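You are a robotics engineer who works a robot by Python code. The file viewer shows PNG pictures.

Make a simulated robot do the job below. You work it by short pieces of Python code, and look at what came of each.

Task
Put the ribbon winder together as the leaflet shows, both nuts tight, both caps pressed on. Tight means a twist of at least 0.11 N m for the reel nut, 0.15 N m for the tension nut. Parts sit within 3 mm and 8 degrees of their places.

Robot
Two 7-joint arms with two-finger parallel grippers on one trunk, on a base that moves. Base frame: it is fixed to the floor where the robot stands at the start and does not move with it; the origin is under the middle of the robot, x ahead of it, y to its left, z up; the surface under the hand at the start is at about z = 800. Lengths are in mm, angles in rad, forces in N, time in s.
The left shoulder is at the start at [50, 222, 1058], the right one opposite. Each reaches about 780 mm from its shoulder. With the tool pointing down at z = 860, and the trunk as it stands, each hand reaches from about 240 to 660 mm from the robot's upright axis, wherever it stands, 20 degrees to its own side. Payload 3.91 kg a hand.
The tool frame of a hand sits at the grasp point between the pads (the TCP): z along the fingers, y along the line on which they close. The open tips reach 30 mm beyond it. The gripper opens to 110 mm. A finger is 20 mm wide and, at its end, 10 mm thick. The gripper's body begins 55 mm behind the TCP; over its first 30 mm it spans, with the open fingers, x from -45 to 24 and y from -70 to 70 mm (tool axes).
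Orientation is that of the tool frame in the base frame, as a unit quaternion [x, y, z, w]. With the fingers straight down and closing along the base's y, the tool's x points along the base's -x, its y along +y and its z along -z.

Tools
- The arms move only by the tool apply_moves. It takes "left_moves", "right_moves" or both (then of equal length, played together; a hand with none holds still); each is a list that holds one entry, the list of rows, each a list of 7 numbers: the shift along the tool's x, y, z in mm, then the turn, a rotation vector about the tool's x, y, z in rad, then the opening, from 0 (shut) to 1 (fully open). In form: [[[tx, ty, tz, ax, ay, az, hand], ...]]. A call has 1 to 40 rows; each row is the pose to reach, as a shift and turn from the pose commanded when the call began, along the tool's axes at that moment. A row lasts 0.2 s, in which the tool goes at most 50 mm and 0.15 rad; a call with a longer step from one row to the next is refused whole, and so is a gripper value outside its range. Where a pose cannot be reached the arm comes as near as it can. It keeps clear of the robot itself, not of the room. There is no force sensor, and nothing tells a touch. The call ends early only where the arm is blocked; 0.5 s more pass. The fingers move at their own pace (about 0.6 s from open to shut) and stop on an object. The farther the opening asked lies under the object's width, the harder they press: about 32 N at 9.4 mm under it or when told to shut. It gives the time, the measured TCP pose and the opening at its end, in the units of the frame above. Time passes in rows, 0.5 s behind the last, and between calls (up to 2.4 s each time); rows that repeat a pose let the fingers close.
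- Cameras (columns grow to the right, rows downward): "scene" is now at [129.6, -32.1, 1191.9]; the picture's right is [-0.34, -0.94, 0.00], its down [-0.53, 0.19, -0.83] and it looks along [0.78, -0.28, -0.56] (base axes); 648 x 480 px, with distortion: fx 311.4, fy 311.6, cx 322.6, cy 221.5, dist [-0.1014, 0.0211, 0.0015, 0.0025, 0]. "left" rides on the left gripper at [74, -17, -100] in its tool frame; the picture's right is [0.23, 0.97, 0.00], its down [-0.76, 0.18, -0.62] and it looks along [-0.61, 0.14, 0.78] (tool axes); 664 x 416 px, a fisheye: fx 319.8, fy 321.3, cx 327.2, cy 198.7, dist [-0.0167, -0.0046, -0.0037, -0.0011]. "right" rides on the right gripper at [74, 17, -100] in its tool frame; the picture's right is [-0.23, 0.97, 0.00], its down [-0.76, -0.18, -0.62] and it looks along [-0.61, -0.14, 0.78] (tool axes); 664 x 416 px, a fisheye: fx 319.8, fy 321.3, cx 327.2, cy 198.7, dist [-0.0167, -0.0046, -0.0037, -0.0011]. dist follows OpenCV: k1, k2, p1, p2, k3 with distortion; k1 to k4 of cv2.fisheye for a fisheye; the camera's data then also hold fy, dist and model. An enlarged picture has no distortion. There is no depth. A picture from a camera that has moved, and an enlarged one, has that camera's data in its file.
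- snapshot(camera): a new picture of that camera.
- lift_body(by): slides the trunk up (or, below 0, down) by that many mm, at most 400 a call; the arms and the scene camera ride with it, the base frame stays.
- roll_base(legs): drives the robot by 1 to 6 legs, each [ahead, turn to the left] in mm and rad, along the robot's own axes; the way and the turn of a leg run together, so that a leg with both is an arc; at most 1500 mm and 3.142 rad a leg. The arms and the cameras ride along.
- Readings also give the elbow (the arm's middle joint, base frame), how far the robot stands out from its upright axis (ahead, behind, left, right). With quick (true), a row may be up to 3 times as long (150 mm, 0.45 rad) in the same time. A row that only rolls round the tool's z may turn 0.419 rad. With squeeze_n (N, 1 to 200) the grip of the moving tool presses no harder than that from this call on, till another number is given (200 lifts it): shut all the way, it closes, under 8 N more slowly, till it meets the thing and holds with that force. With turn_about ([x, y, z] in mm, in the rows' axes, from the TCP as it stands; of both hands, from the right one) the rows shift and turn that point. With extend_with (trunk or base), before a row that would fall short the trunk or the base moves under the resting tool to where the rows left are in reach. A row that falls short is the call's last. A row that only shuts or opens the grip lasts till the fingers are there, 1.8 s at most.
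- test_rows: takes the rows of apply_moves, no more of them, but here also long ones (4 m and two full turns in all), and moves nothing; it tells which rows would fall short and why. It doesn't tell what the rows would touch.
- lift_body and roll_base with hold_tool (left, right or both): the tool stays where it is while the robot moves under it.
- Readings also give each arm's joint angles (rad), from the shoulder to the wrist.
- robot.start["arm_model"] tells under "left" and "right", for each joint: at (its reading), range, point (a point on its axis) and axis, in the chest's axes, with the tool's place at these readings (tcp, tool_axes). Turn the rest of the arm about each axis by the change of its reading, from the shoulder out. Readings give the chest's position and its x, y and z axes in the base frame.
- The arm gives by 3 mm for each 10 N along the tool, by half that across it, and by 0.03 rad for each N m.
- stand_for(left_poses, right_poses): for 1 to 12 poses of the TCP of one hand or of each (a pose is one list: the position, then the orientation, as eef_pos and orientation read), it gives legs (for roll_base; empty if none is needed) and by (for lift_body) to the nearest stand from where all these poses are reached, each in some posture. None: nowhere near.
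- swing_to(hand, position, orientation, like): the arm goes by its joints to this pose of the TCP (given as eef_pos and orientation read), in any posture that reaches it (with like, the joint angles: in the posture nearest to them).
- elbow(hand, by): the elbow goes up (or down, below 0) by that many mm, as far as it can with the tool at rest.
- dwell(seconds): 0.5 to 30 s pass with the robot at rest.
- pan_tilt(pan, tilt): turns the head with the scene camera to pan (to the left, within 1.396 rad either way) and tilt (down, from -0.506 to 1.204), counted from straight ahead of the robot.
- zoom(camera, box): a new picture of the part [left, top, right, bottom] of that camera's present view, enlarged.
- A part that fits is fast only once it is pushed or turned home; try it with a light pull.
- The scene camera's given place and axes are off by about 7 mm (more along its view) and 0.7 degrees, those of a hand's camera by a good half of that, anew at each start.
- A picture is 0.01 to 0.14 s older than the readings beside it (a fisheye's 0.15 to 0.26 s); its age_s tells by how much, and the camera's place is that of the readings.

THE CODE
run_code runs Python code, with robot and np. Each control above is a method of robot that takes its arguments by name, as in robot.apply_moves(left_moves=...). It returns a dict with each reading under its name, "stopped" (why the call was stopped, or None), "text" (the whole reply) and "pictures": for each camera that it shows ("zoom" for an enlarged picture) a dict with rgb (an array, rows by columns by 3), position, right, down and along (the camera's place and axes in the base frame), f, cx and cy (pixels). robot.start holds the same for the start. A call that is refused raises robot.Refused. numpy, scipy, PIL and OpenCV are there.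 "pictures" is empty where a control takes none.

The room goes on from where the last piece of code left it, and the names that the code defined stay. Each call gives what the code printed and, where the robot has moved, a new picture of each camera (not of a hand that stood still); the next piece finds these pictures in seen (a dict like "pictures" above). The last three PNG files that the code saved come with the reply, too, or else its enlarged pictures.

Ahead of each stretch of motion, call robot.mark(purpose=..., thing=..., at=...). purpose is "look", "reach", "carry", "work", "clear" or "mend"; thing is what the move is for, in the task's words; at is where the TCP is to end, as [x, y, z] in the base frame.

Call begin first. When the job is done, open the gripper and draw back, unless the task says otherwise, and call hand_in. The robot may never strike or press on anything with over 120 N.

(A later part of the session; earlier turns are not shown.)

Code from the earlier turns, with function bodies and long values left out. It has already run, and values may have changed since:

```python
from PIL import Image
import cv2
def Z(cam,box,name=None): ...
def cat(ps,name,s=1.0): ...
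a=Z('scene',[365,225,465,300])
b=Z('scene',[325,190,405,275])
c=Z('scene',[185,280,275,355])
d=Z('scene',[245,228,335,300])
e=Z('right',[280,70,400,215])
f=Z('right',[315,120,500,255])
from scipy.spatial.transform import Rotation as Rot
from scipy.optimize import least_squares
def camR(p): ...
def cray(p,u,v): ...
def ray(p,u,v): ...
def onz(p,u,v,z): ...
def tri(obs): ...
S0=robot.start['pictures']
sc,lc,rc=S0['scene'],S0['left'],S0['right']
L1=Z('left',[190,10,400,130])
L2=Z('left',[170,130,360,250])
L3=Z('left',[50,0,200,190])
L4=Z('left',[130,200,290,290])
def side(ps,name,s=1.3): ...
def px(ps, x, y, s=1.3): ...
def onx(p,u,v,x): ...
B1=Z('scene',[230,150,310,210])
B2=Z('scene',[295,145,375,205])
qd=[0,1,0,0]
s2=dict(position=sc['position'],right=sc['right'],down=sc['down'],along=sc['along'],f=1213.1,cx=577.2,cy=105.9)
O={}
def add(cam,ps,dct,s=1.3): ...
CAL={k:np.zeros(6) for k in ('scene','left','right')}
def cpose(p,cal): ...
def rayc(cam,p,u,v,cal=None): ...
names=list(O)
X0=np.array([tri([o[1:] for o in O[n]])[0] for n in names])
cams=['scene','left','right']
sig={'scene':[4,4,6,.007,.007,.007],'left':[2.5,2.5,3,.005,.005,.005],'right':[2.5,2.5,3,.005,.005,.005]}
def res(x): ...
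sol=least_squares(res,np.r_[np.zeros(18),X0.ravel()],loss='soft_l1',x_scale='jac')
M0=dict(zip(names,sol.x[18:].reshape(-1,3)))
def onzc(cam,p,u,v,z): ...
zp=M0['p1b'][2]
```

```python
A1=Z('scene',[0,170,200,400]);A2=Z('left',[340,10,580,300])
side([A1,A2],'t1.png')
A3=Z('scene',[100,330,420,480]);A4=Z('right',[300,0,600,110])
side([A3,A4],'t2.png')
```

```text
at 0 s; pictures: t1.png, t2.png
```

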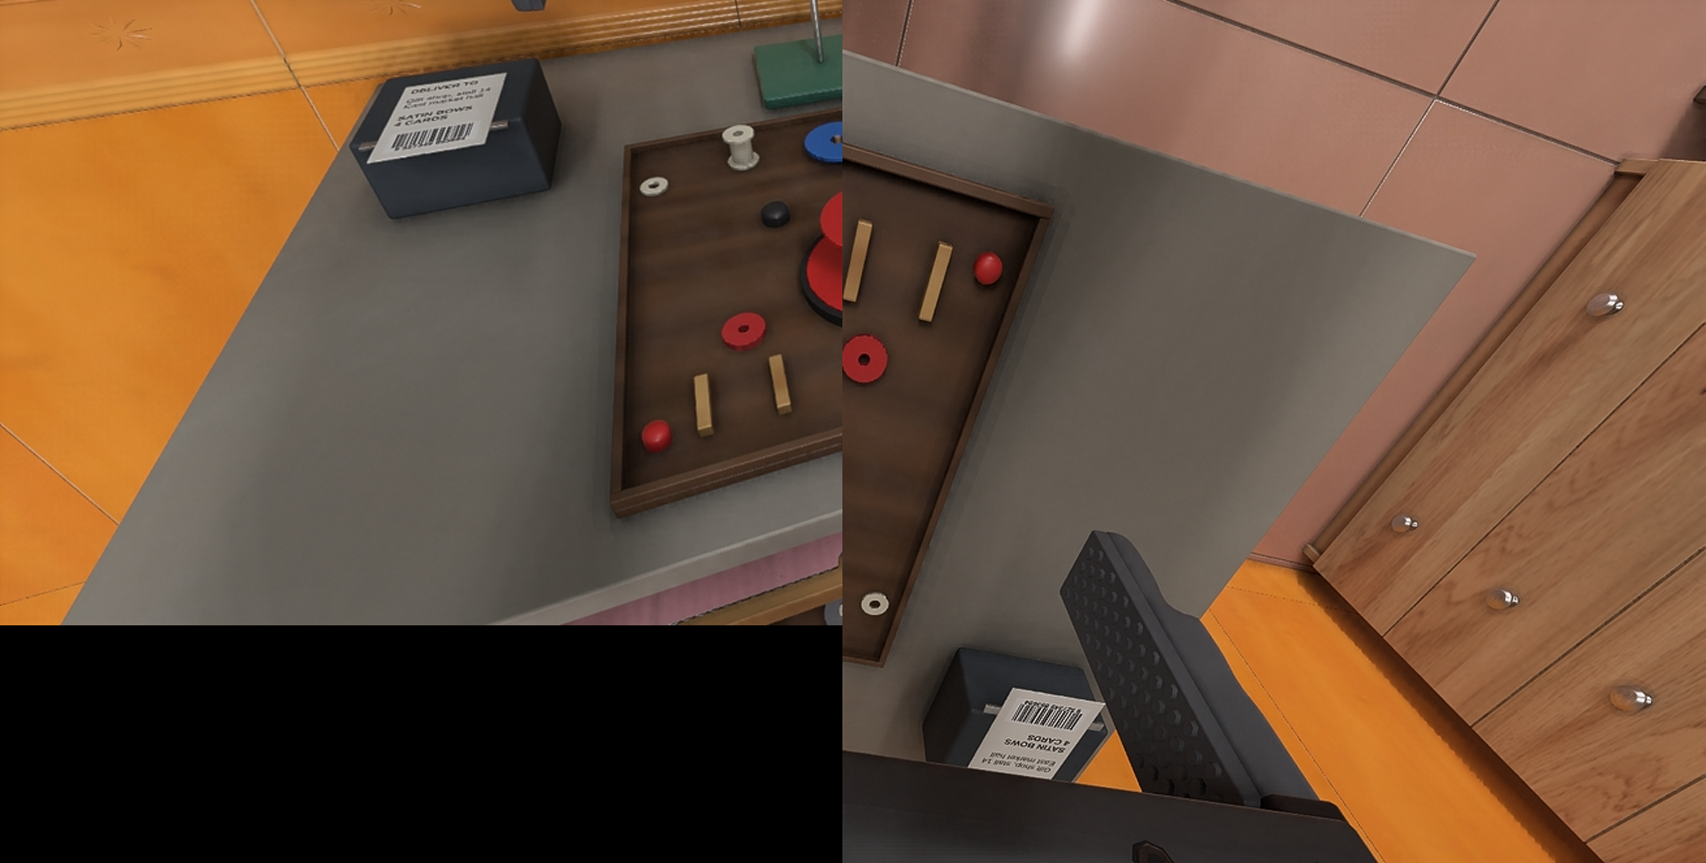

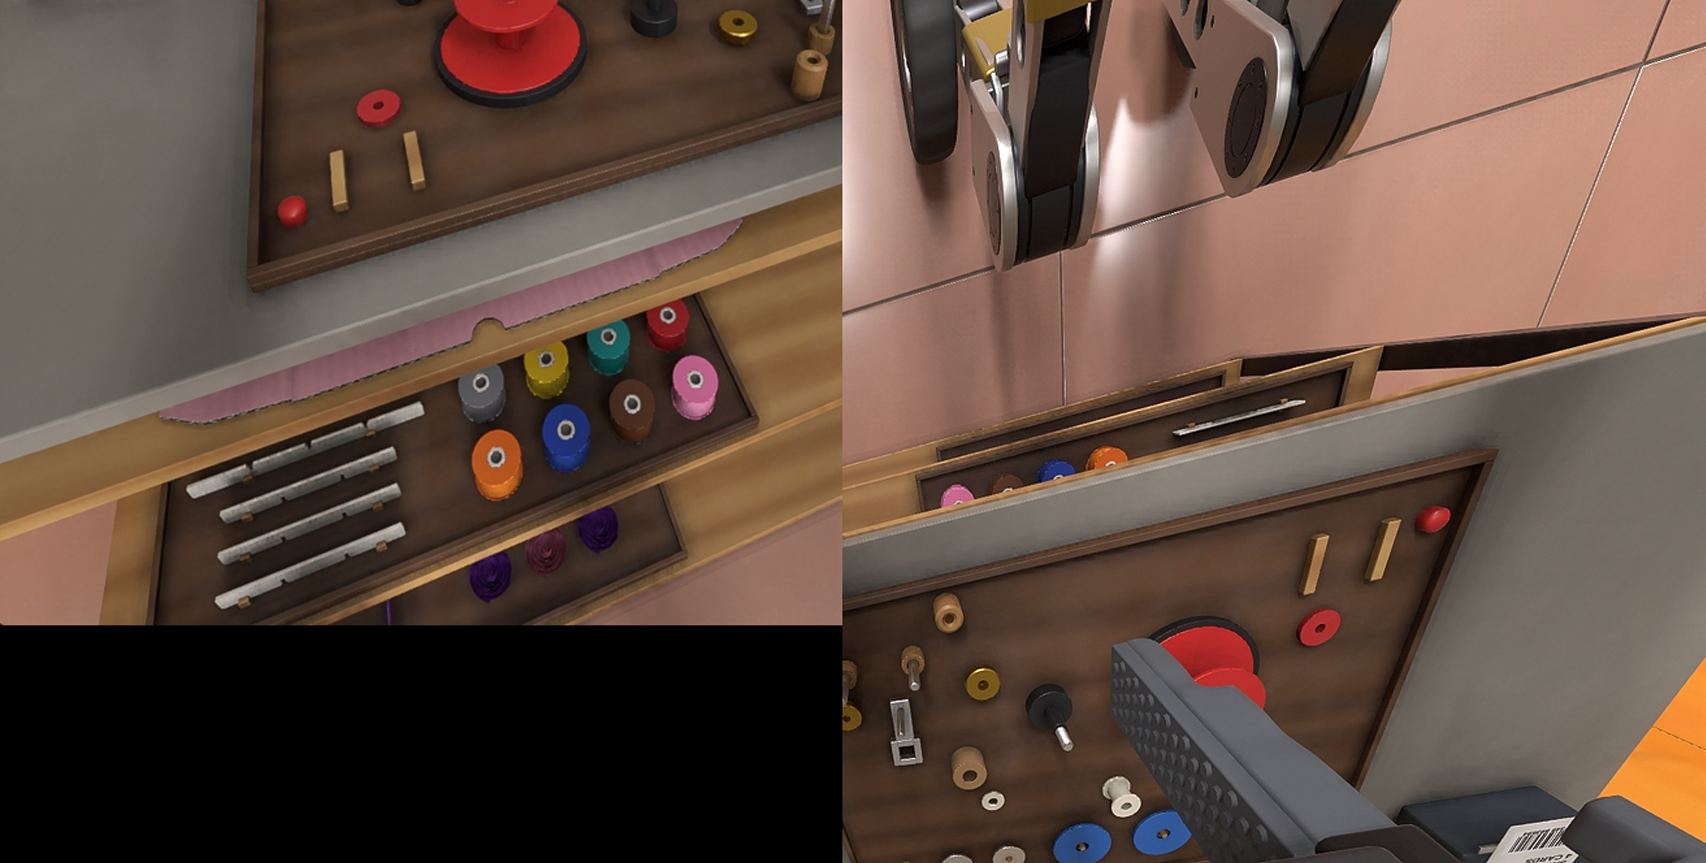

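```python
zt=811
for n,uv in dict(le1=(62,624),le2=(350,148),boxNL=(392,218),boxNR=(548,190),trayNL=(616,517),fe=(500,620)).items(): print(n,onzc('scene',*px([A1,A2],*uv),zt))
for n,uv in dict(corner=(1475,256),le=(1215,600),fe=(846,52),boxNR=(960,650),boxNL=(1080,668)).items(): print(n,onzc('left',*px([A1,A2],*uv),zt))
for n,uv in dict(d1=(1312,560),d2=(1620,165),d3=(1590,845)).items(): print(n,onzc('left',*px([A1,A2],*uv),0))
def tric(obs):
    A=np.zeros((3,3));b_=np.zeros(3);rs=[rayc(*o) for o in obs]
    for o,d_ in rs:
        P=np.eye(3)-np.outer(d_,d_);A+=P;b_+=P@o
    X=np.linalg.solve(A,b_)
    return X,np.array([np.linalg.norm(np.cross(X-o,d_)) for o,d_ in rs])
print('traycorner',tric([('scene',)+px([A3,A4],249,269),('right',)+px([A3,A4],1495,450),('left',)+px([A1,A2],1053,209)]))
print('midtray NR',tric([('scene',)+px([A3,A4],759,420),('right',)+px([A3,A4],916,478)]))
print('lowtray NR',tric([('scene',)+px([A3,A4],686,552),('right',)+px([A3,A4],937,448)]))
AM=robot.start['arm_model']
def fk(hand,q,full=False):
    m=AM[hand];R=np.eye(3);t=np.zeros(3);pts=[]
    for i in range(7):
        ax=np.array(m['axis'][i]);ax=ax/np.linalg.norm(ax);p=np.array(m['point'][i])
        pts.append(R@p+t)
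        Ri=Rot.from_rotvec(ax*(q[i]-m['at'][i])).as_matrix()
        t=t+R@(p-Ri@p);R=R@Ri
    P=R@np.array(m['tcp'])+t;Rt=R@np.array(m['tool_axes']).T
    return (P,Rt,np.array(pts)) if full else (P,Rt)
for h in ('left','right'):
    print(h,fk(h,np.zeros(7),True))
```

```text
le1 [424.57 308.58 811.  ]
le2 [838.13 298.92 811.  ]
boxNL [712.55 238.49 811.  ]
boxNR [710.69 125.5  811.  ]
trayNL [392.06  66.07 811.  ]
fe [357.29 116.27 811.  ]
corner [361.51 307.19 811.  ]
le [615.31 307.93 811.  ]
fe [358.29 -52.35 811.  ]
boxNR [715.1  126.15 811.  ]
boxNL [711.64 236.33 811.  ]
d1 [ 959.85 1191.97    0.  ]
d2 [ 175.66 1154.07    0.  ]
d3 [1835.21 3030.99    0.  ]
traycorner (array([394.12,  64.12, 825.11]), array([1.45, 1.67, 0.76]))
midtray NR (array([ 375.97, -288.6 ,  402.93]), array([1.62, 1.62]))
lowtray NR (array([ 379.84, -239.03,   88.64]), array([0.41, 0.41]))
left (array([  50.13,  222.21, -775.65]), array([[-1.,  0.,  0.],
       [ 0.,  1., -0.],
       [-0., -0., -1.]]), array([[  50.  ,  157.8 ,    0.  ],
       [  50.  ,  222.2 ,    0.  ],
       [  50.01,  222.21,  -89.34],
       [  69.96,  222.17, -297.63],
       [  50.03,  222.18, -389.79],
       [  50.02,  222.19, -585.65],
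       [  50.04,  222.19, -640.65]]))
right (array([  50.13, -222.3 , -775.65]), array([[-1., -0., -0.],
       [-0.,  1.,  0.],
       [ 0.,  0., -1.]]), array([[  50.  , -157.8 ,    0.  ],
       [  50.  , -222.2 ,    0.  ],
       [  50.  , -222.13,  -89.32],
       [  70.06, -222.15, -297.66],
       [  50.08, -222.15, -389.83],
       [  50.07, -222.22, -585.65],
       [  50.08, -222.22, -640.65]]))
at 0 s; pictures: none, as the robot has not moved
```

```python
def rz(cam,p,u,v,ax):
    o,d_=rayc(cam,p,u,v);t=np.dot(np.array(ax[:2])-o[:2],d_[:2])/np.dot(d_[:2],d_[:2]);P=o+t*d_
    return np.linalg.norm(P[:2]-np.array(ax[:2])),P[2]
def dia(cam,ps,l,r,ax,s=1.3):
    A=rz(cam,*(px(ps,*l,s) if isinstance(ps,list) else (ps,)+l),ax);B=rz(cam,*(px(ps,*r,s) if isinstance(ps,list) else (ps,)+r),ax)
    return round(A[0]+B[0],1),round((A[1]+B[1])/2,1)
def nearz(cam,p,u,v,ax,r):
    # height at which the ray meets the near side of a cylinder
    o,d_=rayc(cam,p,u,v);w=o[:2]-np.array(ax[:2]);A=d_[:2]@d_[:2];B=2*w@d_[:2];C=w@w-r*r
    t=(-B-np.sqrt(max(B*B-4*A*C,0)))/(2*A);return round((o+t*d_)[2],1)
S1=Z('scene',[325,225,370,278]);S2=Z('scene',[250,200,330,245]);S3=Z('scene',[185,208,260,262]);S4=Z('scene',[325,193,392,252])
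side([S1,S2],'t1.png');side([S3,S4],'t2.png')
for n,l,r,k in [('core',(13,52),(138,62),'core'),('corehole',(48,54),(102,58),'core'),('nut1',(80,320),(210,332),'nut1'),('nut1h',(125,319),(166,323),'nut1'),('nut2',(526,190),(642,208),'nut2'),('nut2h',(570,192),(601,196),'nut2'),('handle',(346,448),(452,462),'handle'),('handleh',(381,452),(417,456),'handle'),('pinA',(443,220),(485,226),'pinA'),('holder',(388,348),(477,358),'pinA'),('cpin',(409,110),(437,114),'cpin'),
  ('washR',(1142,284),(1218,288),'washR'),('washRh',(1165,283),(1195,285),'washR'),('disc1',(1010,140),(1120,142),'disc1'),('thread',(1126,322),(1160,323),'spin'),('shaft',(1114,402),(1163,404),'spin'),('roller',(1061,502),(1206,506),'spin')]:
    print(n,dia('scene',[a,b],l,r,M0[k]))
for n,l,r,k in [('felt',(387,165),(529,142),'felt'),('felth',(440,155),(475,149),'felt'),('upper',(1041,226),(1418,205),'spool'),('tyre',(969,410),(1518,378),'spool'),('hub',(1186,372),(1299,364),'spool')]:
    print(n,dia('scene',[c,d],l,r,M0[k]))
print('tyre bottom',nearz('scene',*px([c,d],1260,619),M0['spool'],54))
print('roller bottom',nearz('scene',*px([a,b],1130,594),M0['spin'],16.5),'core bottom',nearz('scene',*px([a,b],1322,414),M0['core'],15))
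ax={'p1':M0['p1b'],'p2':M0['p2b'],'s1':[803.9,-261.9],'s2':[860.6,-299.7],'t':[831,-348.7]}
for n,l,r,k in [('p1',(313,126),(346,124),'p1'),('p2',(629,215),(653,214),'p2'),('s1',(1045,374),(1117,374),'s1'),('s1h',(1062,373),(1098,373),'s1'),('tcol',(1326,266),(1394,268),'t'),('tthr',(1354,155),(1377,156),'t')]:
    print(n,dia('scene',[B1,B2],l,r,ax[k]))
```

```text
core (np.float64(29.4), np.float64(842.2))
corehole (np.float64(12.7), np.float64(842.2))
nut1 (np.float64(27.2), np.float64(831.1))
nut1h (np.float64(8.6), np.float64(832.2))
nut2 (np.float64(24.8), np.float64(831.5))
nut2h (np.float64(6.6), np.float64(832.7))
handle (np.float64(19.5), np.float64(846.3))
handleh (np.float64(6.6), np.float64(846.3))
pinA (np.float64(8.1), np.float64(868.7))
holder (np.float64(17.7), np.float64(833.6))
cpin (np.float64(5.9), np.float64(862.6))
washR (np.float64(21.7), np.float64(818.8))
washRh (np.float64(8.6), np.float64(819.4))
disc1 (np.float64(33.8), np.float64(828.6))
thread (np.float64(7.8), np.float64(885.4))
shaft (np.float64(11.5), np.float64(861.8))
roller (np.float64(35.2), np.float64(831.1))
felt (np.float64(27.2), np.float64(821.1))
felth (np.float64(6.7), np.float64(821.1))
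upper (np.float64(71.0), np.float64(871.1))
tyre (np.float64(108.2), np.float64(829.1))
hub (np.float64(22.3), np.float64(829.6))
tyre bottom 816.5
roller bottom 816.1 core bottom 818.1
p1 (np.float64(7.6), np.float64(898.9))
p2 (np.float64(5.9), np.float64(865.7))
s1 (np.float64(17.8), np.float64(839.7))
s1h (np.float64(8.9), np.float64(840.0))
tcol (np.float64(17.7), np.float64(843.4))
tthr (np.float64(5.9), np.float64(874.2))
at 0 s; pictures: t1.png, t2.png
```

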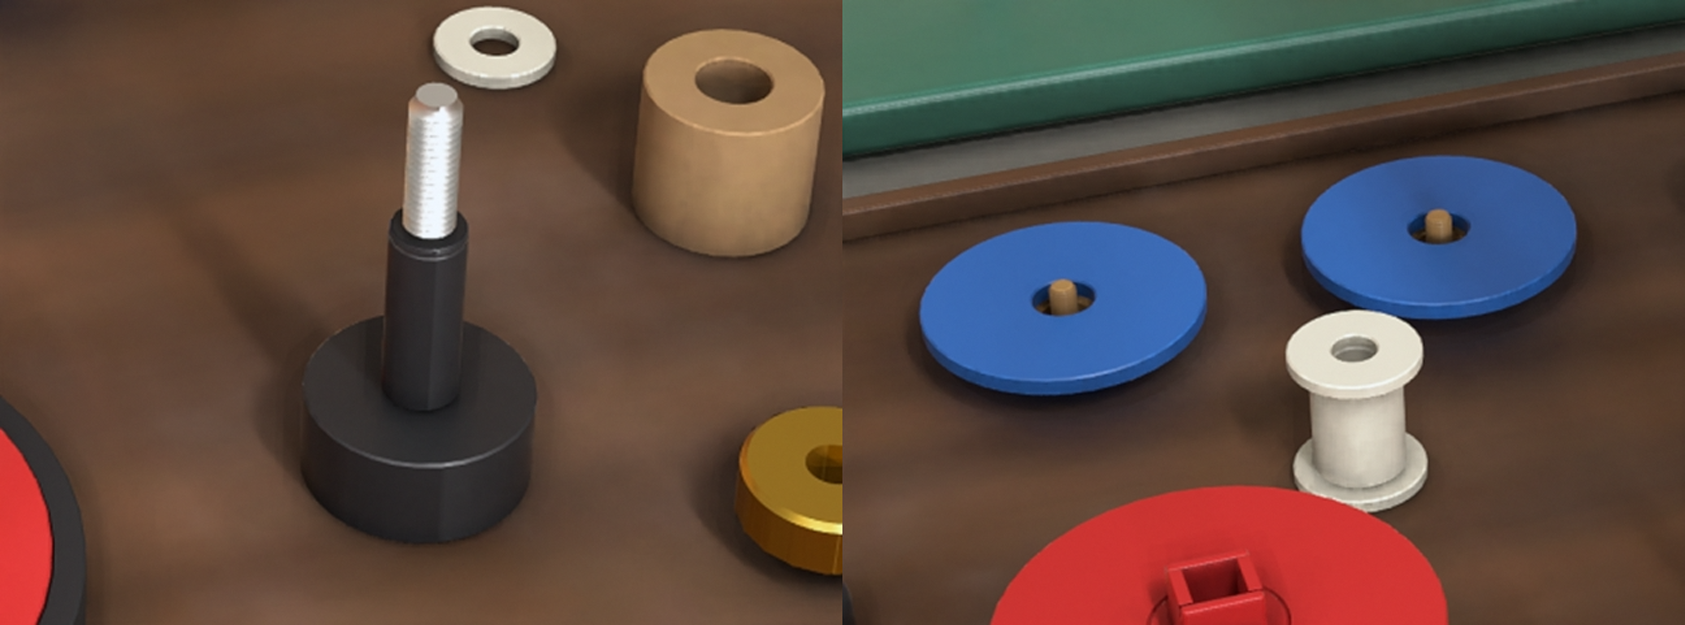

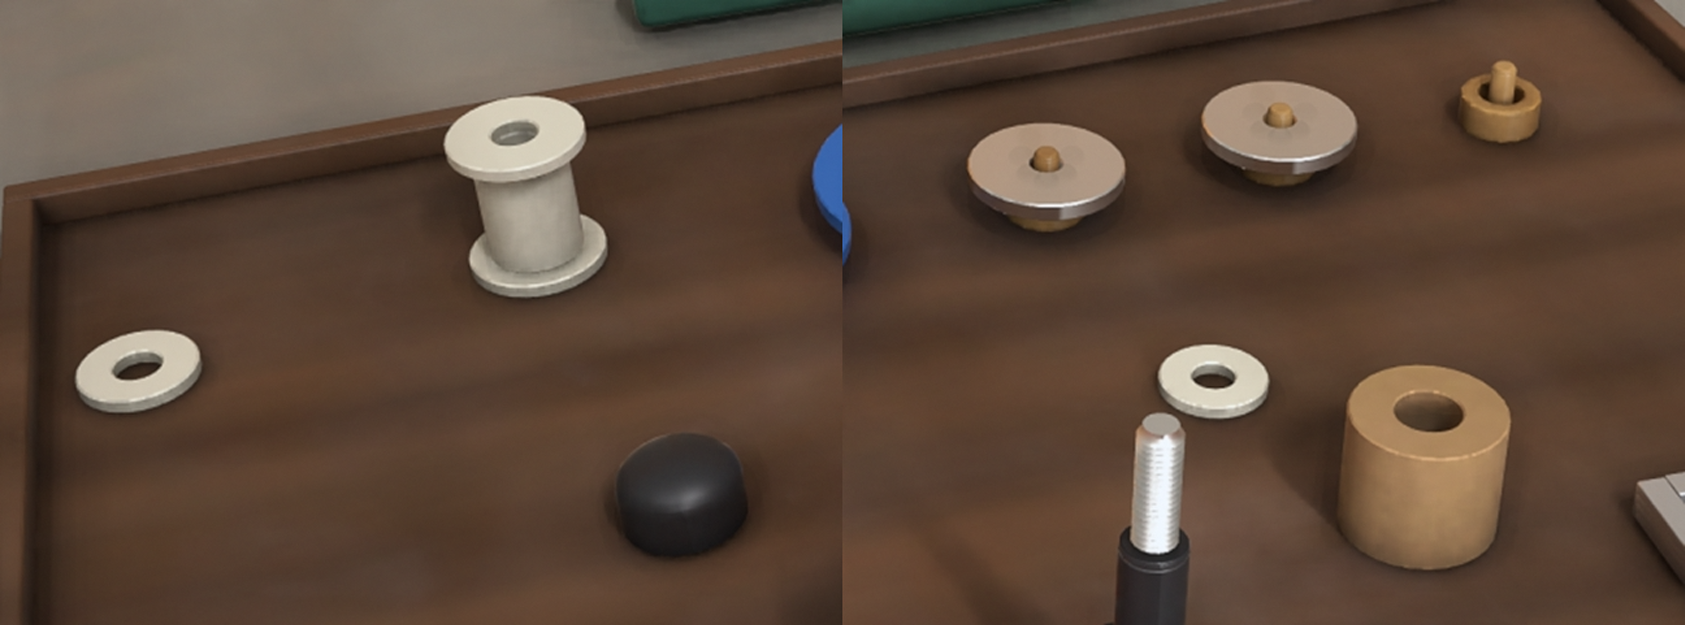

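```python
F1=Z('right',[165,150,245,230]);F2=Z('right',[435,95,515,175]);side([F1,F2],'t1.png')
F3=Z('left',[150,105,230,185]);F4=Z('left',[410,155,490,235]);side([F3,F4],'t2.png')
G1=Z('right',[30,220,160,330]);G2=Z('right',[130,220,250,320])
side([G1['rgb'][::-1,::-1],G2['rgb'][::-1,::-1]],'t3.png')
```

```text
at 0 s; pictures: t1.png, t2.png, t3.png
```

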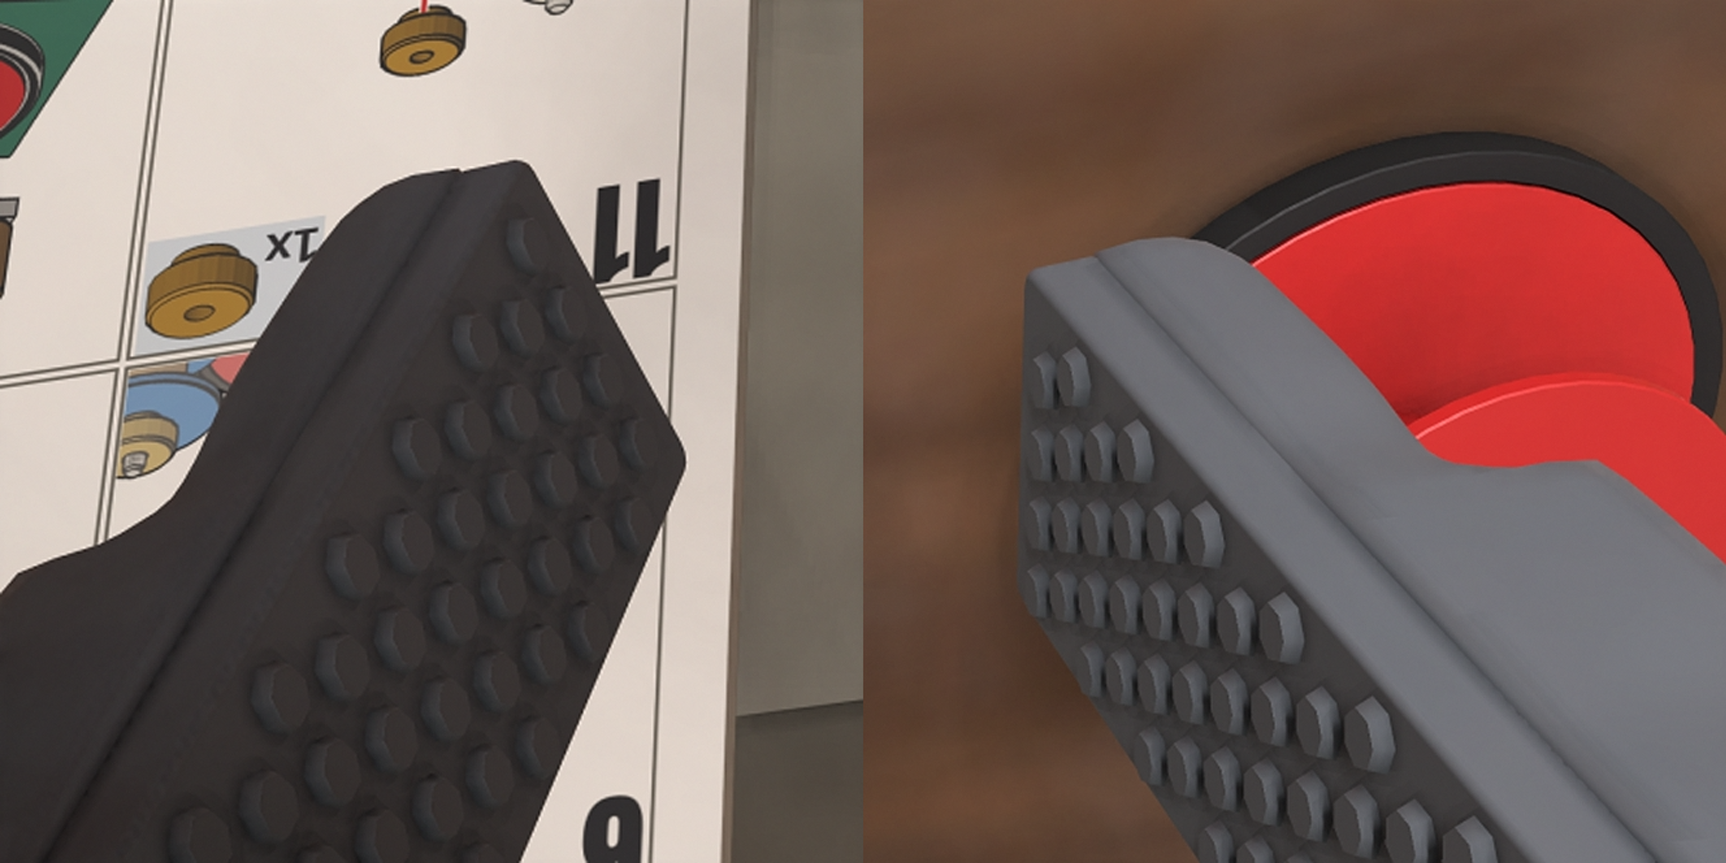

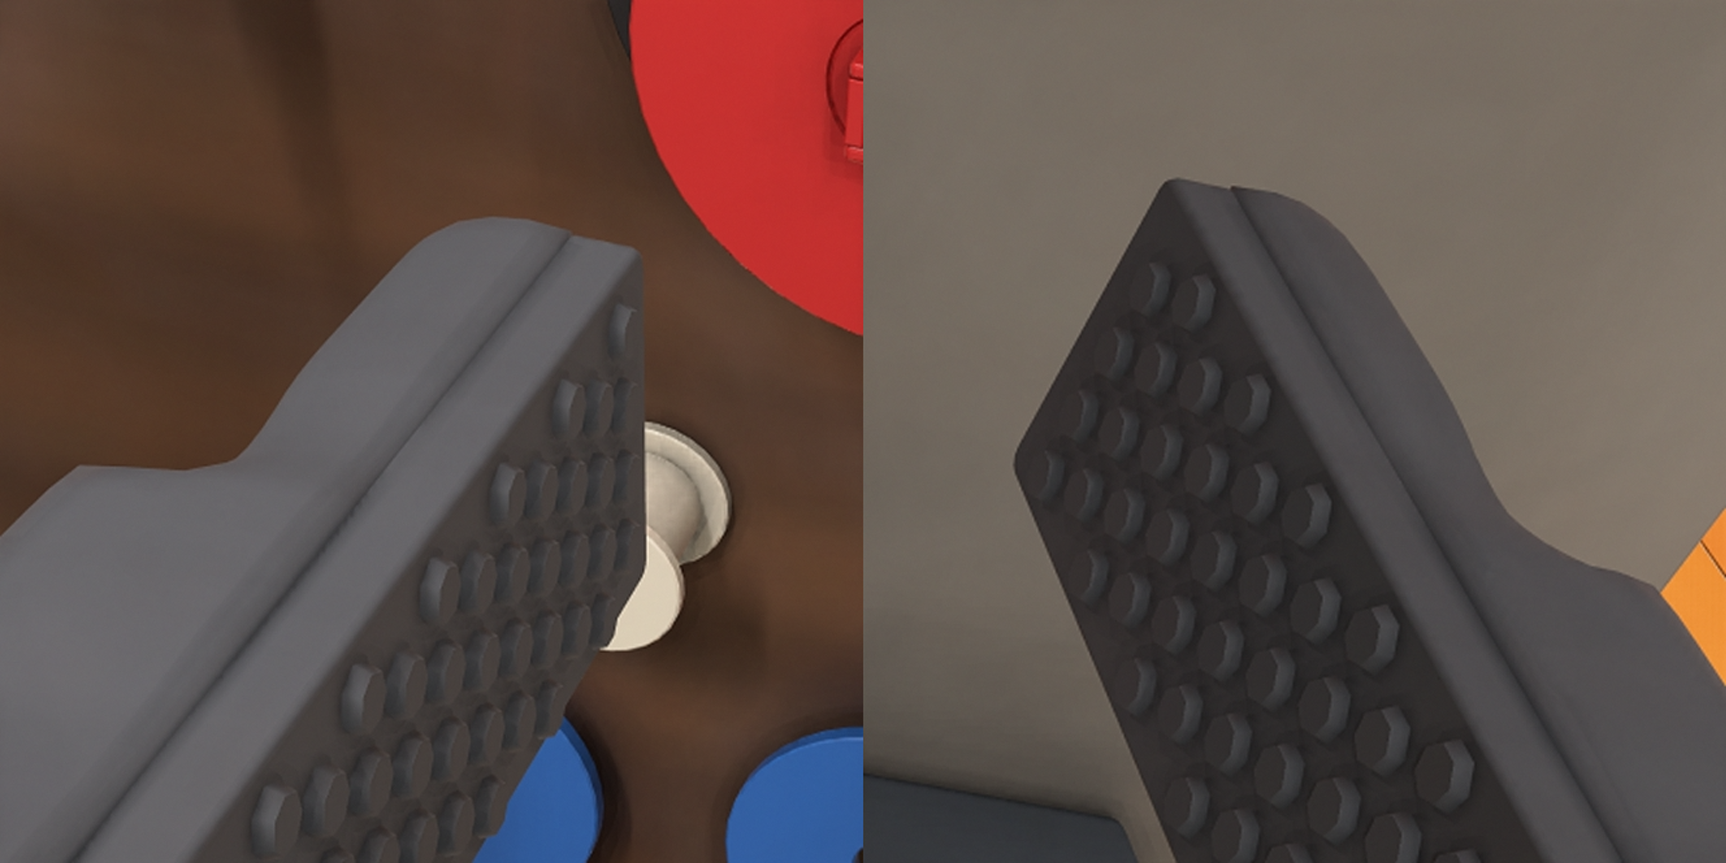

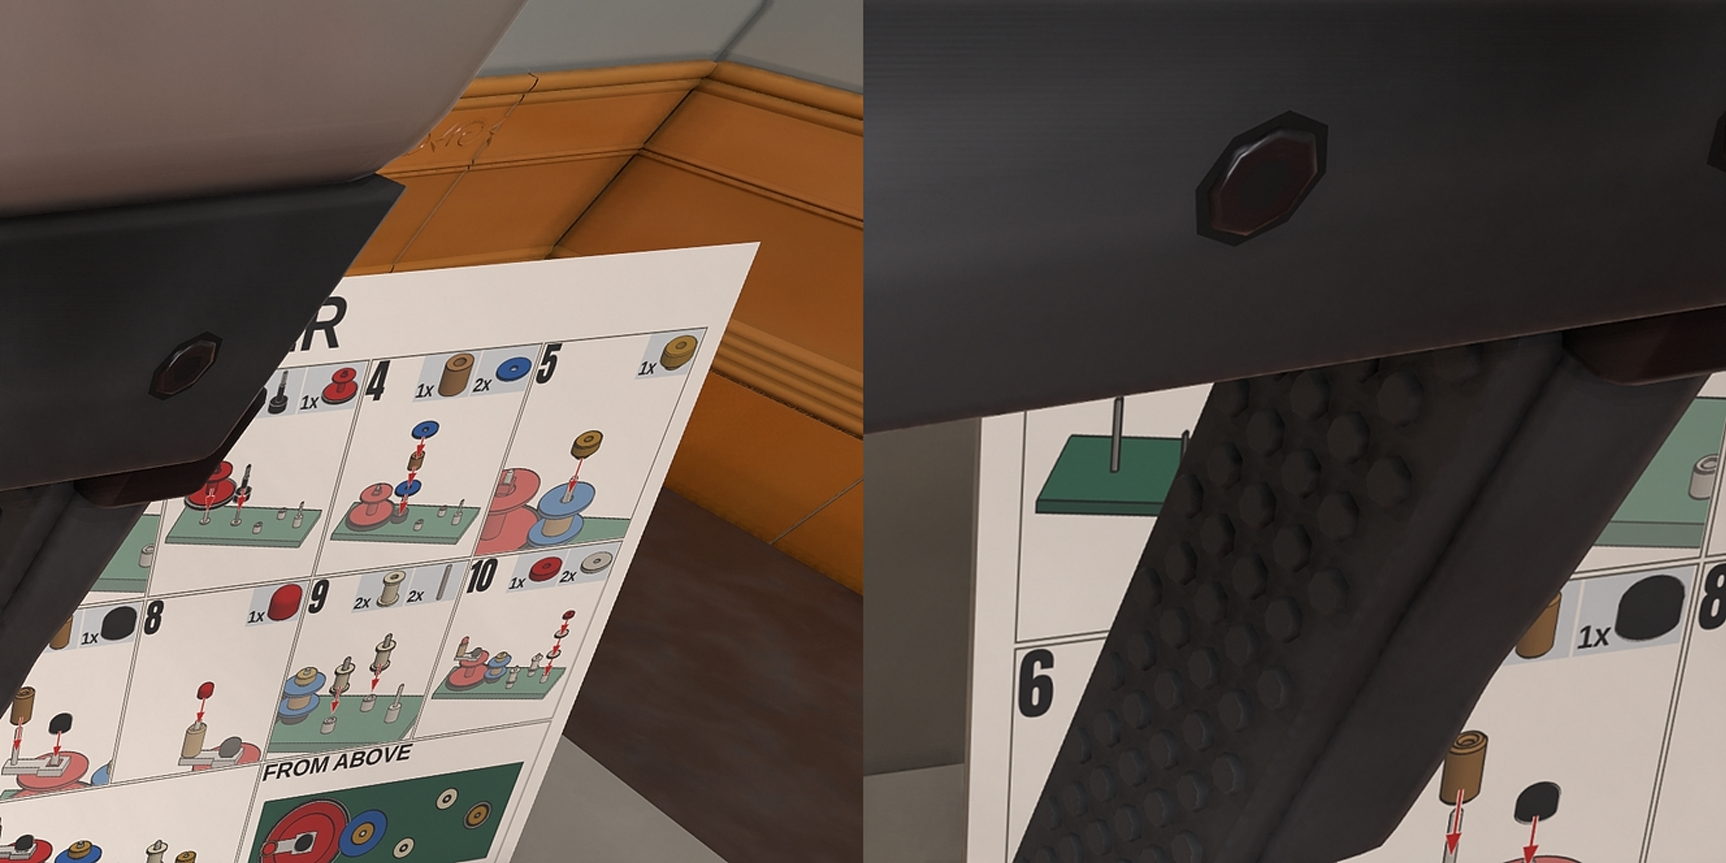

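```python
Q0=Rot.from_quat([0,1,0,0]).as_matrix()
def Rz(a): return Rot.from_rotvec([0,0,np.radians(a)]).as_matrix()
def Ry(a): return Rot.from_rotvec([0,np.radians(a),0]).as_matrix()
def ori(yaw,pitch=0): return Rz(yaw)@Ry(-pitch)@Q0
def ik(hand,P,R,base,cz=1059,q0=None,n=12):
    Rb=Rz(np.degrees(base[2]));Pc=Rb.T@(np.array(P,float)-[base[0],base[1],cz]);Rc=Rb.T@R
    rg=np.array(AM[hand]['range']);best=None;rng=np.random.default_rng(0)
    for k in range(n):
        s=np.array(q0 if (k==0 and q0 is not None) else (AM[hand]['at'] if k<2 else rng.uniform(rg[:,0],rg[:,1])))
        s=np.clip(s,rg[:,0]+.06,rg[:,1]-.06)
        def r_(q):
            p,Rt=fk(hand,q);return np.r_[p-Pc,200*Rot.from_matrix(Rt@Rc.T).as_rotvec(),0.02*(q-s)]
        so=least_squares(r_,s,bounds=(rg[:,0]+.05,rg[:,1]-.05),max_nfev=60)
        e_=np.linalg.norm(so.fun[:6])
        if best is None or e_<best[0]-0.05: best=(e_,so.x)
        if e_<0.1: break
    pts=fk(hand,best[1],True)[2]
    return round(best[0],1),best[1],Rb@pts[3]+[base[0],base[1],cz]
base=(43,16,0.70)
print(ori(0,25)[:,2])
for nme,P,y,p_ in [('plate',(843,-204,860),0,25),('platehi',(800,-180,970),0,25),('mid',(650,-20,970),45,25),('put',(505,150,860),90,25),('washL',(682,41,840),90,0),('washR',(612,-275,840),0,0),('disc2',(683,-323,850),0,0),('pinB',(446,-376,880),0,0),('handle',(413,-288,860),0,0),('p1',(432,150,930),45,0),('t',(652,150,880),45,0)]:
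    print(nme,*ik('right',P,ori(y,p_),base))
for nme,P,y,p_ in [('L p1',(432,150,900),0,0),('L p2',(505,150,850),-60,45),('L p2',(505,150,850),-30,45)]:
    print(nme,*ik('left',P,ori(y,p_),base))
print(robot.start['right_eef_pos'],robot.start['right_orientation'])
```

```text
[ 0.42  0.   -0.91]
plate 0.0 [-1.05  1.97  0.52  0.9  -1.18  0.86 -2.84] [ 487.97 -253.37 1105.9 ]
platehi 0.0 [-0.42  2.    0.16  1.2  -1.3   1.06 -2.65] [ 451.19 -283.29 1166.08]
mid 0.0 [-0.15  1.88  0.2   1.87 -1.38  1.1  -2.85] [ 431.7  -315.94 1150.17]
put 0.0 [ 0.53  0.52 -0.24  2.04 -2.19  1.9   2.93] [ 431.04 -136.73  844.35]
washL 0.0 [ 2.06  0.83 -2.52  1.32 -1.08  1.14  2.5 ] [ 508.19 -160.26 1142.55]
washR 0.0 [ 0.71  1.96 -1.13  1.69 -1.3   1.17 -2.69] [ 363.11 -373.83 1137.82]
disc2 0.0 [-0.62  1.34  0.83  1.23 -1.82  1.7  -2.95] [ 398.3  -358.72 1008.02]
pinB 0.0 [ 2.48  0.53  1.56  2.05 -2.17 -0.84 -1.66] [ 448.69 -152.84 1253.22]
handle 0.0 [ 2.53  0.36  1.73  2.39 -2.01 -0.62 -1.75] [ 425.52 -112.79 1279.15]
p1 0.0 [-0.85  2.52  0.93  2.01 -1.1   1.2  -2.12] [ 478.87 -118.61 1214.67]
t 0.0 [ 2.04 -0.25  2.46  1.19 -2.34 -1.14 -0.64] [ 389.04   97.24 1177.07]
L p1 0.0 [ 1.72 -0.23 -1.63  1.24 -1.41  1.53 -2.38] [ 209.91  334.29 1099.16]
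L p2 0.0 [ 1.84 -0.18 -2.28  1.19 -0.01  0.56  1.78] [ 198.71  347.81 1124.18]
L p2 0.0 [ 1.46  0.04 -1.69  1.49 -1.95  0.69 -2.75] [ 170.27  402.01 1023.31]
[345.6, -310.3, 1115.4] [0.0, 1.0, 0.0, 0.0]
at 0 s; pictures: none, as the robot has not moved
```

```python
from scipy.spatial.transform import Slerp
ST={'r':robot.start};CMD={};OPEN={'left':1.0,'right':1.0};LOG=[]
def meas(h,r=None):
    r=r or ST['r'];return np.array(r[h+'_eef_pos'],float),Rot.from_quat(r[h+'_orientation']).as_matrix()
def sync(h=None):
    for k in ([h] if h else ['left','right']): CMD[k]=meas(k)
def rep(r,hands=('right',)):
    ST['r']=r
    if r.get('stopped'): print('STOPPED',r['stopped'])
    for h in hands:
        P,R=meas(h);Pc,Rc=CMD[h]
        print(f"t={r['t']} {h} pos {P} err {P-Pc} rot err(mrad) {1000*Rot.from_matrix(R@Rc.T).as_rotvec()} w {r[h+'_width']} q {np.array(r[h+'_joint angles'])} elbow {np.array(r[h+'_elbow'])} chest z {r['chest position'][2]}")
sync()
robot.mark(purpose='reach',thing='base plate of the ribbon winder',at=[843,-204,860])
r=robot.roll_base(legs=[[47,0.70]]);print(r['text']);ST['r']=r
r=robot.pan_tilt(pan=-0.90,tilt=0.65);print(r['text']);ST['r']=r;sync()
```

```text
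t: 2.5
left_eef_pos: [403.1, 284.0, 1099.6]
left_orientation: [-0.34, 0.941, 0.0, 0.001]
left_width: 110.1
left_joint angles: [2.018, 0.037, -1.433, 1.086, -1.229, 1.901, -2.002]
left_elbow: [149.6, 384.4, 1190.3]
right_eef_pos: [507.9, -4.2, 1116.0]
right_orientation: [-0.339, 0.941, 0.0, 0.0]
right_width: 110.1
right_joint angles: [-0.14, 2.264, 0.565, 1.798, -0.812, 1.712, -2.604]
right_elbow: [400.7, -270.6, 1253.4]
trunk travel left (down, up): [-300.0, 182.0]
robot x, y, heading: [42.4, 15.1, 0.689]
stands out: [493.0, 293.0, 293.0, 519.0]
chest position: [43.3, 16.4, 1058.2]
chest axes: [[0.7693, 0.6389, -0.0001], [-0.6389, 0.7693, -0.0001], [0.0, 0.0002, 1.0]]
head pan, tilt: [-0.344, 0.599]
t: 3.9
left_eef_pos: [403.0, 284.2, 1099.5]
left_orientation: [-0.34, 0.941, 0.0, 0.001]
left_width: 110.1
left_joint angles: [2.018, 0.037, -1.433, 1.086, -1.229, 1.901, -2.004]
left_elbow: [149.6, 384.4, 1190.3]
right_eef_pos: [507.9, -4.2, 1116.0]
right_orientation: [-0.339, 0.941, 0.0, 0.0]
right_width: 110.1
right_joint angles: [-0.14, 2.264, 0.565, 1.798, -0.812, 1.712, -2.604]
right_elbow: [400.7, -270.6, 1253.4]
trunk travel left (down, up): [-300.0, 182.0]
robot x, y, heading: [42.5, 15.1, 0.689]
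stands out: [493.0, 293.0, 293.0, 519.0]
chest position: [43.4, 16.2, 1058.2]
chest axes: [[0.769, 0.6392, 0.0], [-0.6392, 0.769, 0.0], [0.0, 0.0, 1.0]]
head pan, tilt: [-0.901, 0.649]
at 4 s; pictures: scene, right, left
```

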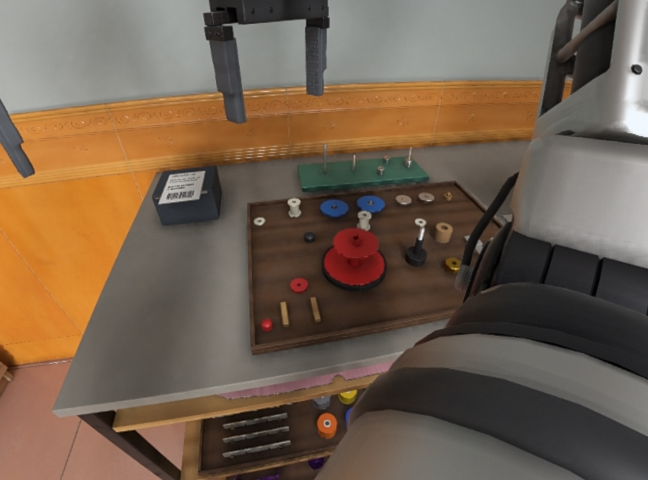

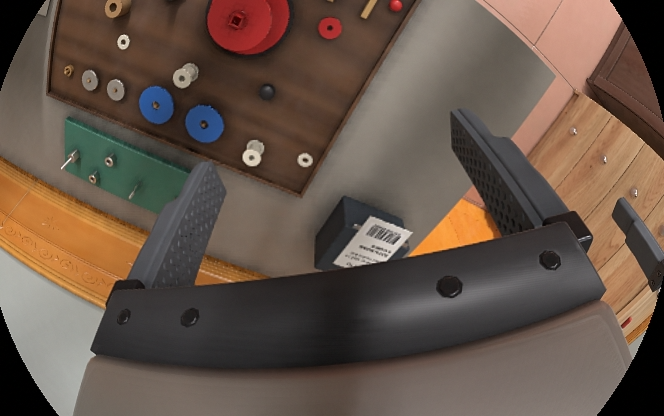

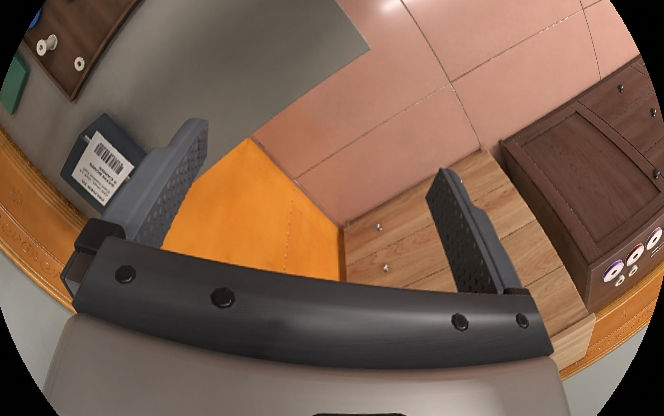

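```python
from scipy.ndimage import map_coordinates,gaussian_filter
from scipy.optimize import minimize
print({k:v for k,v in seen['right'].items() if k!='rgb'})
for h in ('left','right'):
    for rr,pp in ((robot.start,S0[h]),(ST['r'],seen[h])):
        P,R=meas(h,rr);print(h,R.T@(pp['position']-P),np.round((R.T@camR(pp)).T.ravel(),4).tolist())
def cproj(p,Xc):
    Xc=np.atleast_2d(Xc);m=p.get('model')
    if m=='fisheye':
        rr=np.hypot(Xc[:,0],Xc[:,1]);th=np.arctan2(rr,Xc[:,2]);k=p['dist'];td=th*(1+k[0]*th**2+k[1]*th**4+k[2]*th**6+k[3]*th**8)
        x=Xc[:,0]*td/np.maximum(rr,1e-9);y=Xc[:,1]*td/np.maximum(rr,1e-9)
    else:
        x=Xc[:,0]/Xc[:,2];y=Xc[:,1]/Xc[:,2]
        if m=='radial':
            k=p['dist'];r2=x*x+y*y;g=1+k[0]*r2+k[1]*r2*r2
            x,y=x*g+2*k[2]*x*y+k[3]*(r2+2*x*x),y*g+k[2]*(r2+2*y*y)+2*k[3]*x*y
    return np.stack([p['f']*x+p['cx'],p.get('fy',p['f'])*y+p['cy']],1)
def vpose(cam,p):
    return p['_pose'] if '_pose' in p else cpose(p,CAL[cam])
def proj(cam,p,X):
    o,R=vpose(cam,p);return cproj(p,(np.atleast_2d(X)-o)@R)
def rayc(cam,p,u,v,cal=None):
    o,R=vpose(cam,p) if cal is None else cpose(p,cal); return o,R@cray(p,u,v)
CUR={}
def look(*cs):
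    for c_ in cs:
        CUR[c_]=robot.snapshot(camera=c_)['pictures'][c_]
def ZA(cam,X,half):
    # enlarged picture about a world point, half = half size in mm
    p=CUR[cam];uv=proj(cam,p,X)[0];o,R=vpose(cam,p);w=max(half*p['f']/np.linalg.norm(np.array(X)-o),20)
    H,W=p['rgb'].shape[:2]
    box=[int(max(0,uv[0]-w)),int(max(0,uv[1]-w)),int(min(W,uv[0]+w)),int(min(H,uv[1]+w))]
    z=Z(cam,box);z['cam']=cam;z['t']=ST['r']['t'];return z
def circ(C,r,n=120,a0=0,a1=360):
    th=np.radians(np.linspace(a0,a1,n,endpoint=(a1-a0<360)));return np.array(C,float)+np.stack([r*np.cos(th),r*np.sin(th),0*th],1)
def fitc(cam,p,C,r,search=3.,dr=0.6,arcs=None,sign=0,rings=None):
    # fit a level circle; arcs in degrees from the direction toward the camera. rings: further (r,dz,arcs)
    C=np.array(C,float);o,_=vpose(cam,p);az=np.degrees(np.arctan2(o[1]-C[1],o[0]-C[0]))
    pxmm=p['f']/np.linalg.norm(C-o)
    im=p['rgb'].astype(np.float32)
    def mk(sg):
        g=np.stack([gaussian_filter(im[...,k],sg) for k in range(3)],-1)
        return [(np.gradient(g[...,k],axis=1),np.gradient(g[...,k],axis=0)) for k in range(3)]
    sets=[(r,0,arcs)]+list(rings or [])
    U=[]
    for rr,dz,ar in sets:
        th=np.concatenate([np.arange(a0,a1,4.) for a0,a1 in (ar or [(0,360)])])+az
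        U.append((np.stack([np.cos(np.radians(th)),np.sin(np.radians(th)),0*th],1),rr,dz))
    def score(x,G):
        s=0;n=0
        for u,rr,dz in U:
            P=C+[x[0],x[1],dz]+u*(rr*(1+x[2]/r));uv=proj(cam,p,P)
            tg=proj(cam,p,P+0.05*np.cross([0,0,1],u))-uv;tg/=np.linalg.norm(tg,axis=1)[:,None]
            g2=0
            for gx,gy in G:
                a_=map_coordinates(gx,uv.T[::-1],order=1)*tg[:,1]-map_coordinates(gy,uv.T[::-1],order=1)*tg[:,0];g2=g2+a_*a_
            s+=np.sum(g2**0.25);n+=len(g2)
        return s/n
    st=max(search/8,0.15);G=mk(max(1.0,0.5*st*pxmm));gs=np.arange(-search,search+1e-6,st)
    cand=sorted([(score((x,y,0),G),x,y) for x in gs for y in gs],reverse=True)[:4]
    G=mk(1.1);best=None
    for _,x,y in cand:
        so=minimize(lambda v:-score(v,G)+10*max(0,abs(v[2])-dr),[x,y,0],method='Nelder-Mead',options=dict(xatol=.005,fatol=1e-4,initial_simplex=np.array([x,y,0])+np.vstack([np.zeros(3),np.eye(3)*[st/2,st/2,max(min(dr,0.3),.02)/2]])))
        if best is None or so.fun<best.fun: best=so
    x=best.x;Cf=C+[x[0],x[1],0]
    return dict(C=Cf,r=r+x[2],s=-best.fun,uv=proj(cam,p,Cf)[0],p=p,cam=cam,draw=[Cf+[0,0,dz]+u*(rr*(1+x[2]/r)) for u,rr,dz in U])
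def over(cam,p,curves,crop=None,size=400,col=(0,255,0)):
    im=p['rgb'];allp=np.vstack([proj(cam,p,c_) for c_ in curves])
    if crop is None:
        lo=allp.min(0);hi=allp.max(0);cen=(lo+hi)/2;hw=max(hi-lo)*0.8+10
    else: cen=np.array(crop[:2]);hw=crop[2]
    s=size/(2*hw);M=np.array([[s,0,size/2-s*cen[0]],[0,s,size/2-s*cen[1]]])
    out=cv2.warpAffine(im,M,(size,size),flags=cv2.INTER_CUBIC)
    for q in allp*s+M[:,2]:
        if np.all(np.abs(q)<1e4): cv2.circle(out,(int(q[0]*16),int(q[1]*16)),12,col,-1,cv2.LINE_AA,4)
    return out
def grid(ims,name,n=4):
    rows=[]
    for i in range(0,len(ims),n):
        row=list(ims[i:i+n])
        if len(ims)>n: row+= [np.zeros_like(ims[0])]*(n-len(row))
        rows.append(np.hstack(row))
    Image.fromarray(np.vstack(rows)).save(name)
look('scene','right','left')
FT={'washL':(M0['washL'],4.3,[(10.85,0,[(70,290)])]),'washR':(M0['washR'],4.3,[(10.85,0,[(70,290)])]),'felt':(M0['felt'],3.35,[(13.6,0,[(70,290)])]),'core':(M0['core'],6.3,[(14.7,0,[(70,290)])]),'rollL':(M0['rollL'],4.3,[(12.7,0,[(70,290)])]),'rollR':(M0['rollR'],4.3,[(12.7,0,[(70,290)])]),'nut1':(M0['nut1'],4.3,[]),'nut2':(M0['nut2'],3.3,[])}
ims=[];V1=[]
for cam,ns in dict(right=['washL','washR','felt','rollL','rollR'],scene=['washL','washR','felt','core','rollL','rollR','nut1'],left=['washL','rollL']).items():
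    for n in ns:
        C,r_,rg=FT[n];z=ZA(cam,C,30);ft=fitc(cam,z,C,r_,search=7,rings=rg,dr=0.2);ft['n']=n;V1.append(ft)
        print(cam,n,ft['C'],round(ft['r'],2),round(ft['s'],2));ims.append(over(cam,z,ft['draw'],size=300))
grid(ims,'t1.png',5)
```

```text
{'position': array([ 443.3,  -37.7, 1215.7]), 'right': array([-0.45,  0.89, -0.  ]), 'down': array([0.7 , 0.35, 0.62]), 'along': array([ 0.56,  0.28, -0.78]), 'f': 319.8, 'cx': 327.2, 'cy': 198.7, 'fy': 321.3, 'dist': array([-0.02, -0.  , -0.  , -0.  ]), 'model': 'fisheye', 'age_s': 0.246}
left [ 73.13 -17.05 -99.67] [0.2265, 0.974, -0.0005, -0.7618, 0.1769, -0.6232, -0.6069, 0.1415, 0.7821]
left [ 73.94 -17.13 -99.13] [0.2279, 0.9737, -0.0005, -0.7626, 0.1782, -0.6218, -0.6054, 0.1421, 0.7832]
right [ 71.9  15.7 -99.9] [-0.2278, 0.9737, -0.0002, -0.7616, -0.1782, -0.6231, -0.6067, -0.1418, 0.7822]
right [ 71.12  15.39 -99.7 ] [-0.2239, 0.9746, 0.0, -0.7612, -0.1749, -0.6245, -0.6087, -0.1399, 0.781]
right washL [678.65  44.82 819.39] 4.31 8.33
right washR [ 607.31 -269.66  819.41] 4.3 8.54
right felt [493.57  -8.25 821.11] 3.39 5.68
right rollL [691.19 -28.82 846.7 ] 4.35 7.64
right rollR [ 618.05 -153.87  846.69] 4.34 6.52
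scene washL [676.26  41.78 819.39] 4.3 7.46
scene washR [ 606.17 -273.56  819.41] 4.31 7.68
scene felt [492.12 -10.82 821.11] 3.4 5.06
scene core [ 553.54 -291.13  842.39] 6.33 5.24
scene rollL [688.93 -31.5  846.7 ] 4.35 6.69
scene rollR [ 616.26 -156.63  846.69] 4.35 6.54
scene nut1 [ 474.45 -267.34  832.17] 4.33 4.71
left washL [675.    45.55 819.39] 4.31 8.15
left rollL [687.43 -27.74 846.7 ] 4.33 8.63
at 4 s; pictures: t1.png
```

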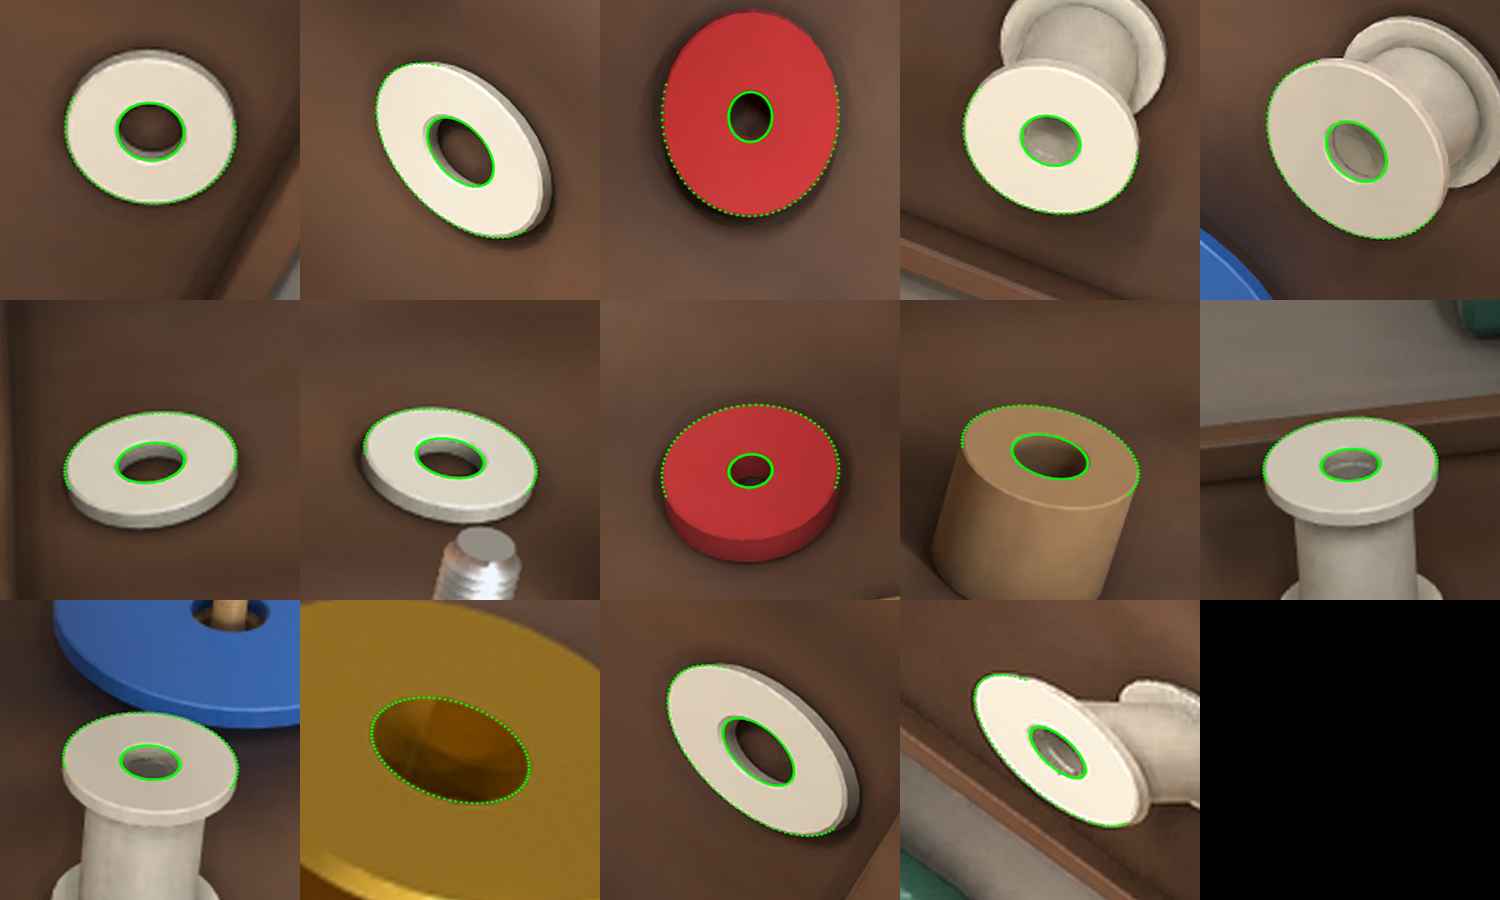

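```python
for h in ('left','right'):
    R0=camR(S0[h]);R1=camR(CUR[h]);dR=R1@R0.T;t_=CUR[h]['position']-dR@S0[h]['position']
    print(h,'cam',1000*Rot.from_matrix(dR).as_rotvec(),t_)
    P0,Ra=meas(h,robot.start);P1,Rb=meas(h);dR=Rb@Ra.T
    print(h,'eef',1000*Rot.from_matrix(dR).as_rotvec(),P1-dR@P0)
    for rr,pp in ((robot.start,S0[h]),(ST['r'],CUR[h])):
        Rc=np.array(rr['chest axes']).T;p_,R_=fk(h,rr[h+'_joint angles']);Pf=Rc@p_+rr['chest position'];Rf=Rc@R_
        print('  fk',Pf,rr[h+'_eef_pos'],Rf.T@(pp['position']-Pf))
print(CUR['right']['position'],seen['right']['position'],V1[0]['p']['position'],[x for x in CUR['right']['right']])
print(CUR['scene']['position'])
```

```text
left cam [  0.9    0.19 692.82] [41.36 17.1  -0.31]
left eef [  1.92  -1.35 691.44] [42.93 19.84 -0.41]
  fk [ 448.    -24.08 1100.11] [448.0, -24.5, 1099.1] [ 73.09 -17.1  -98.75]
  fk [ 403.43  284.18 1099.49] [403.0, 284.2, 1099.5] [ 74.37 -16.84 -99.05]
right cam [  0.05  -1.91 695.49] [46.52 13.93 -0.26]
right eef [  0.     0.   691.56] [43.81 14.41  0.6 ]
  fk [ 345.25 -312.37 1117.09] [345.6, -310.3, 1115.4] [ 71.46  17.63 -98.3 ]
  fk [ 508.33   -3.18 1116.28] [507.9, -4.2, 1116.0] [ 72.1   14.87 -99.42]
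[ 443.3  -37.7 1215.7] [ 443.3  -37.7 1215.7] [ 443.3  -37.7 1215.7] [np.float64(-0.4491), np.float64(0.8935), np.float64(-0.0)]
[ 165.7   22.1 1187.1]
at 4 s; pictures: none, as the robot has not moved
```

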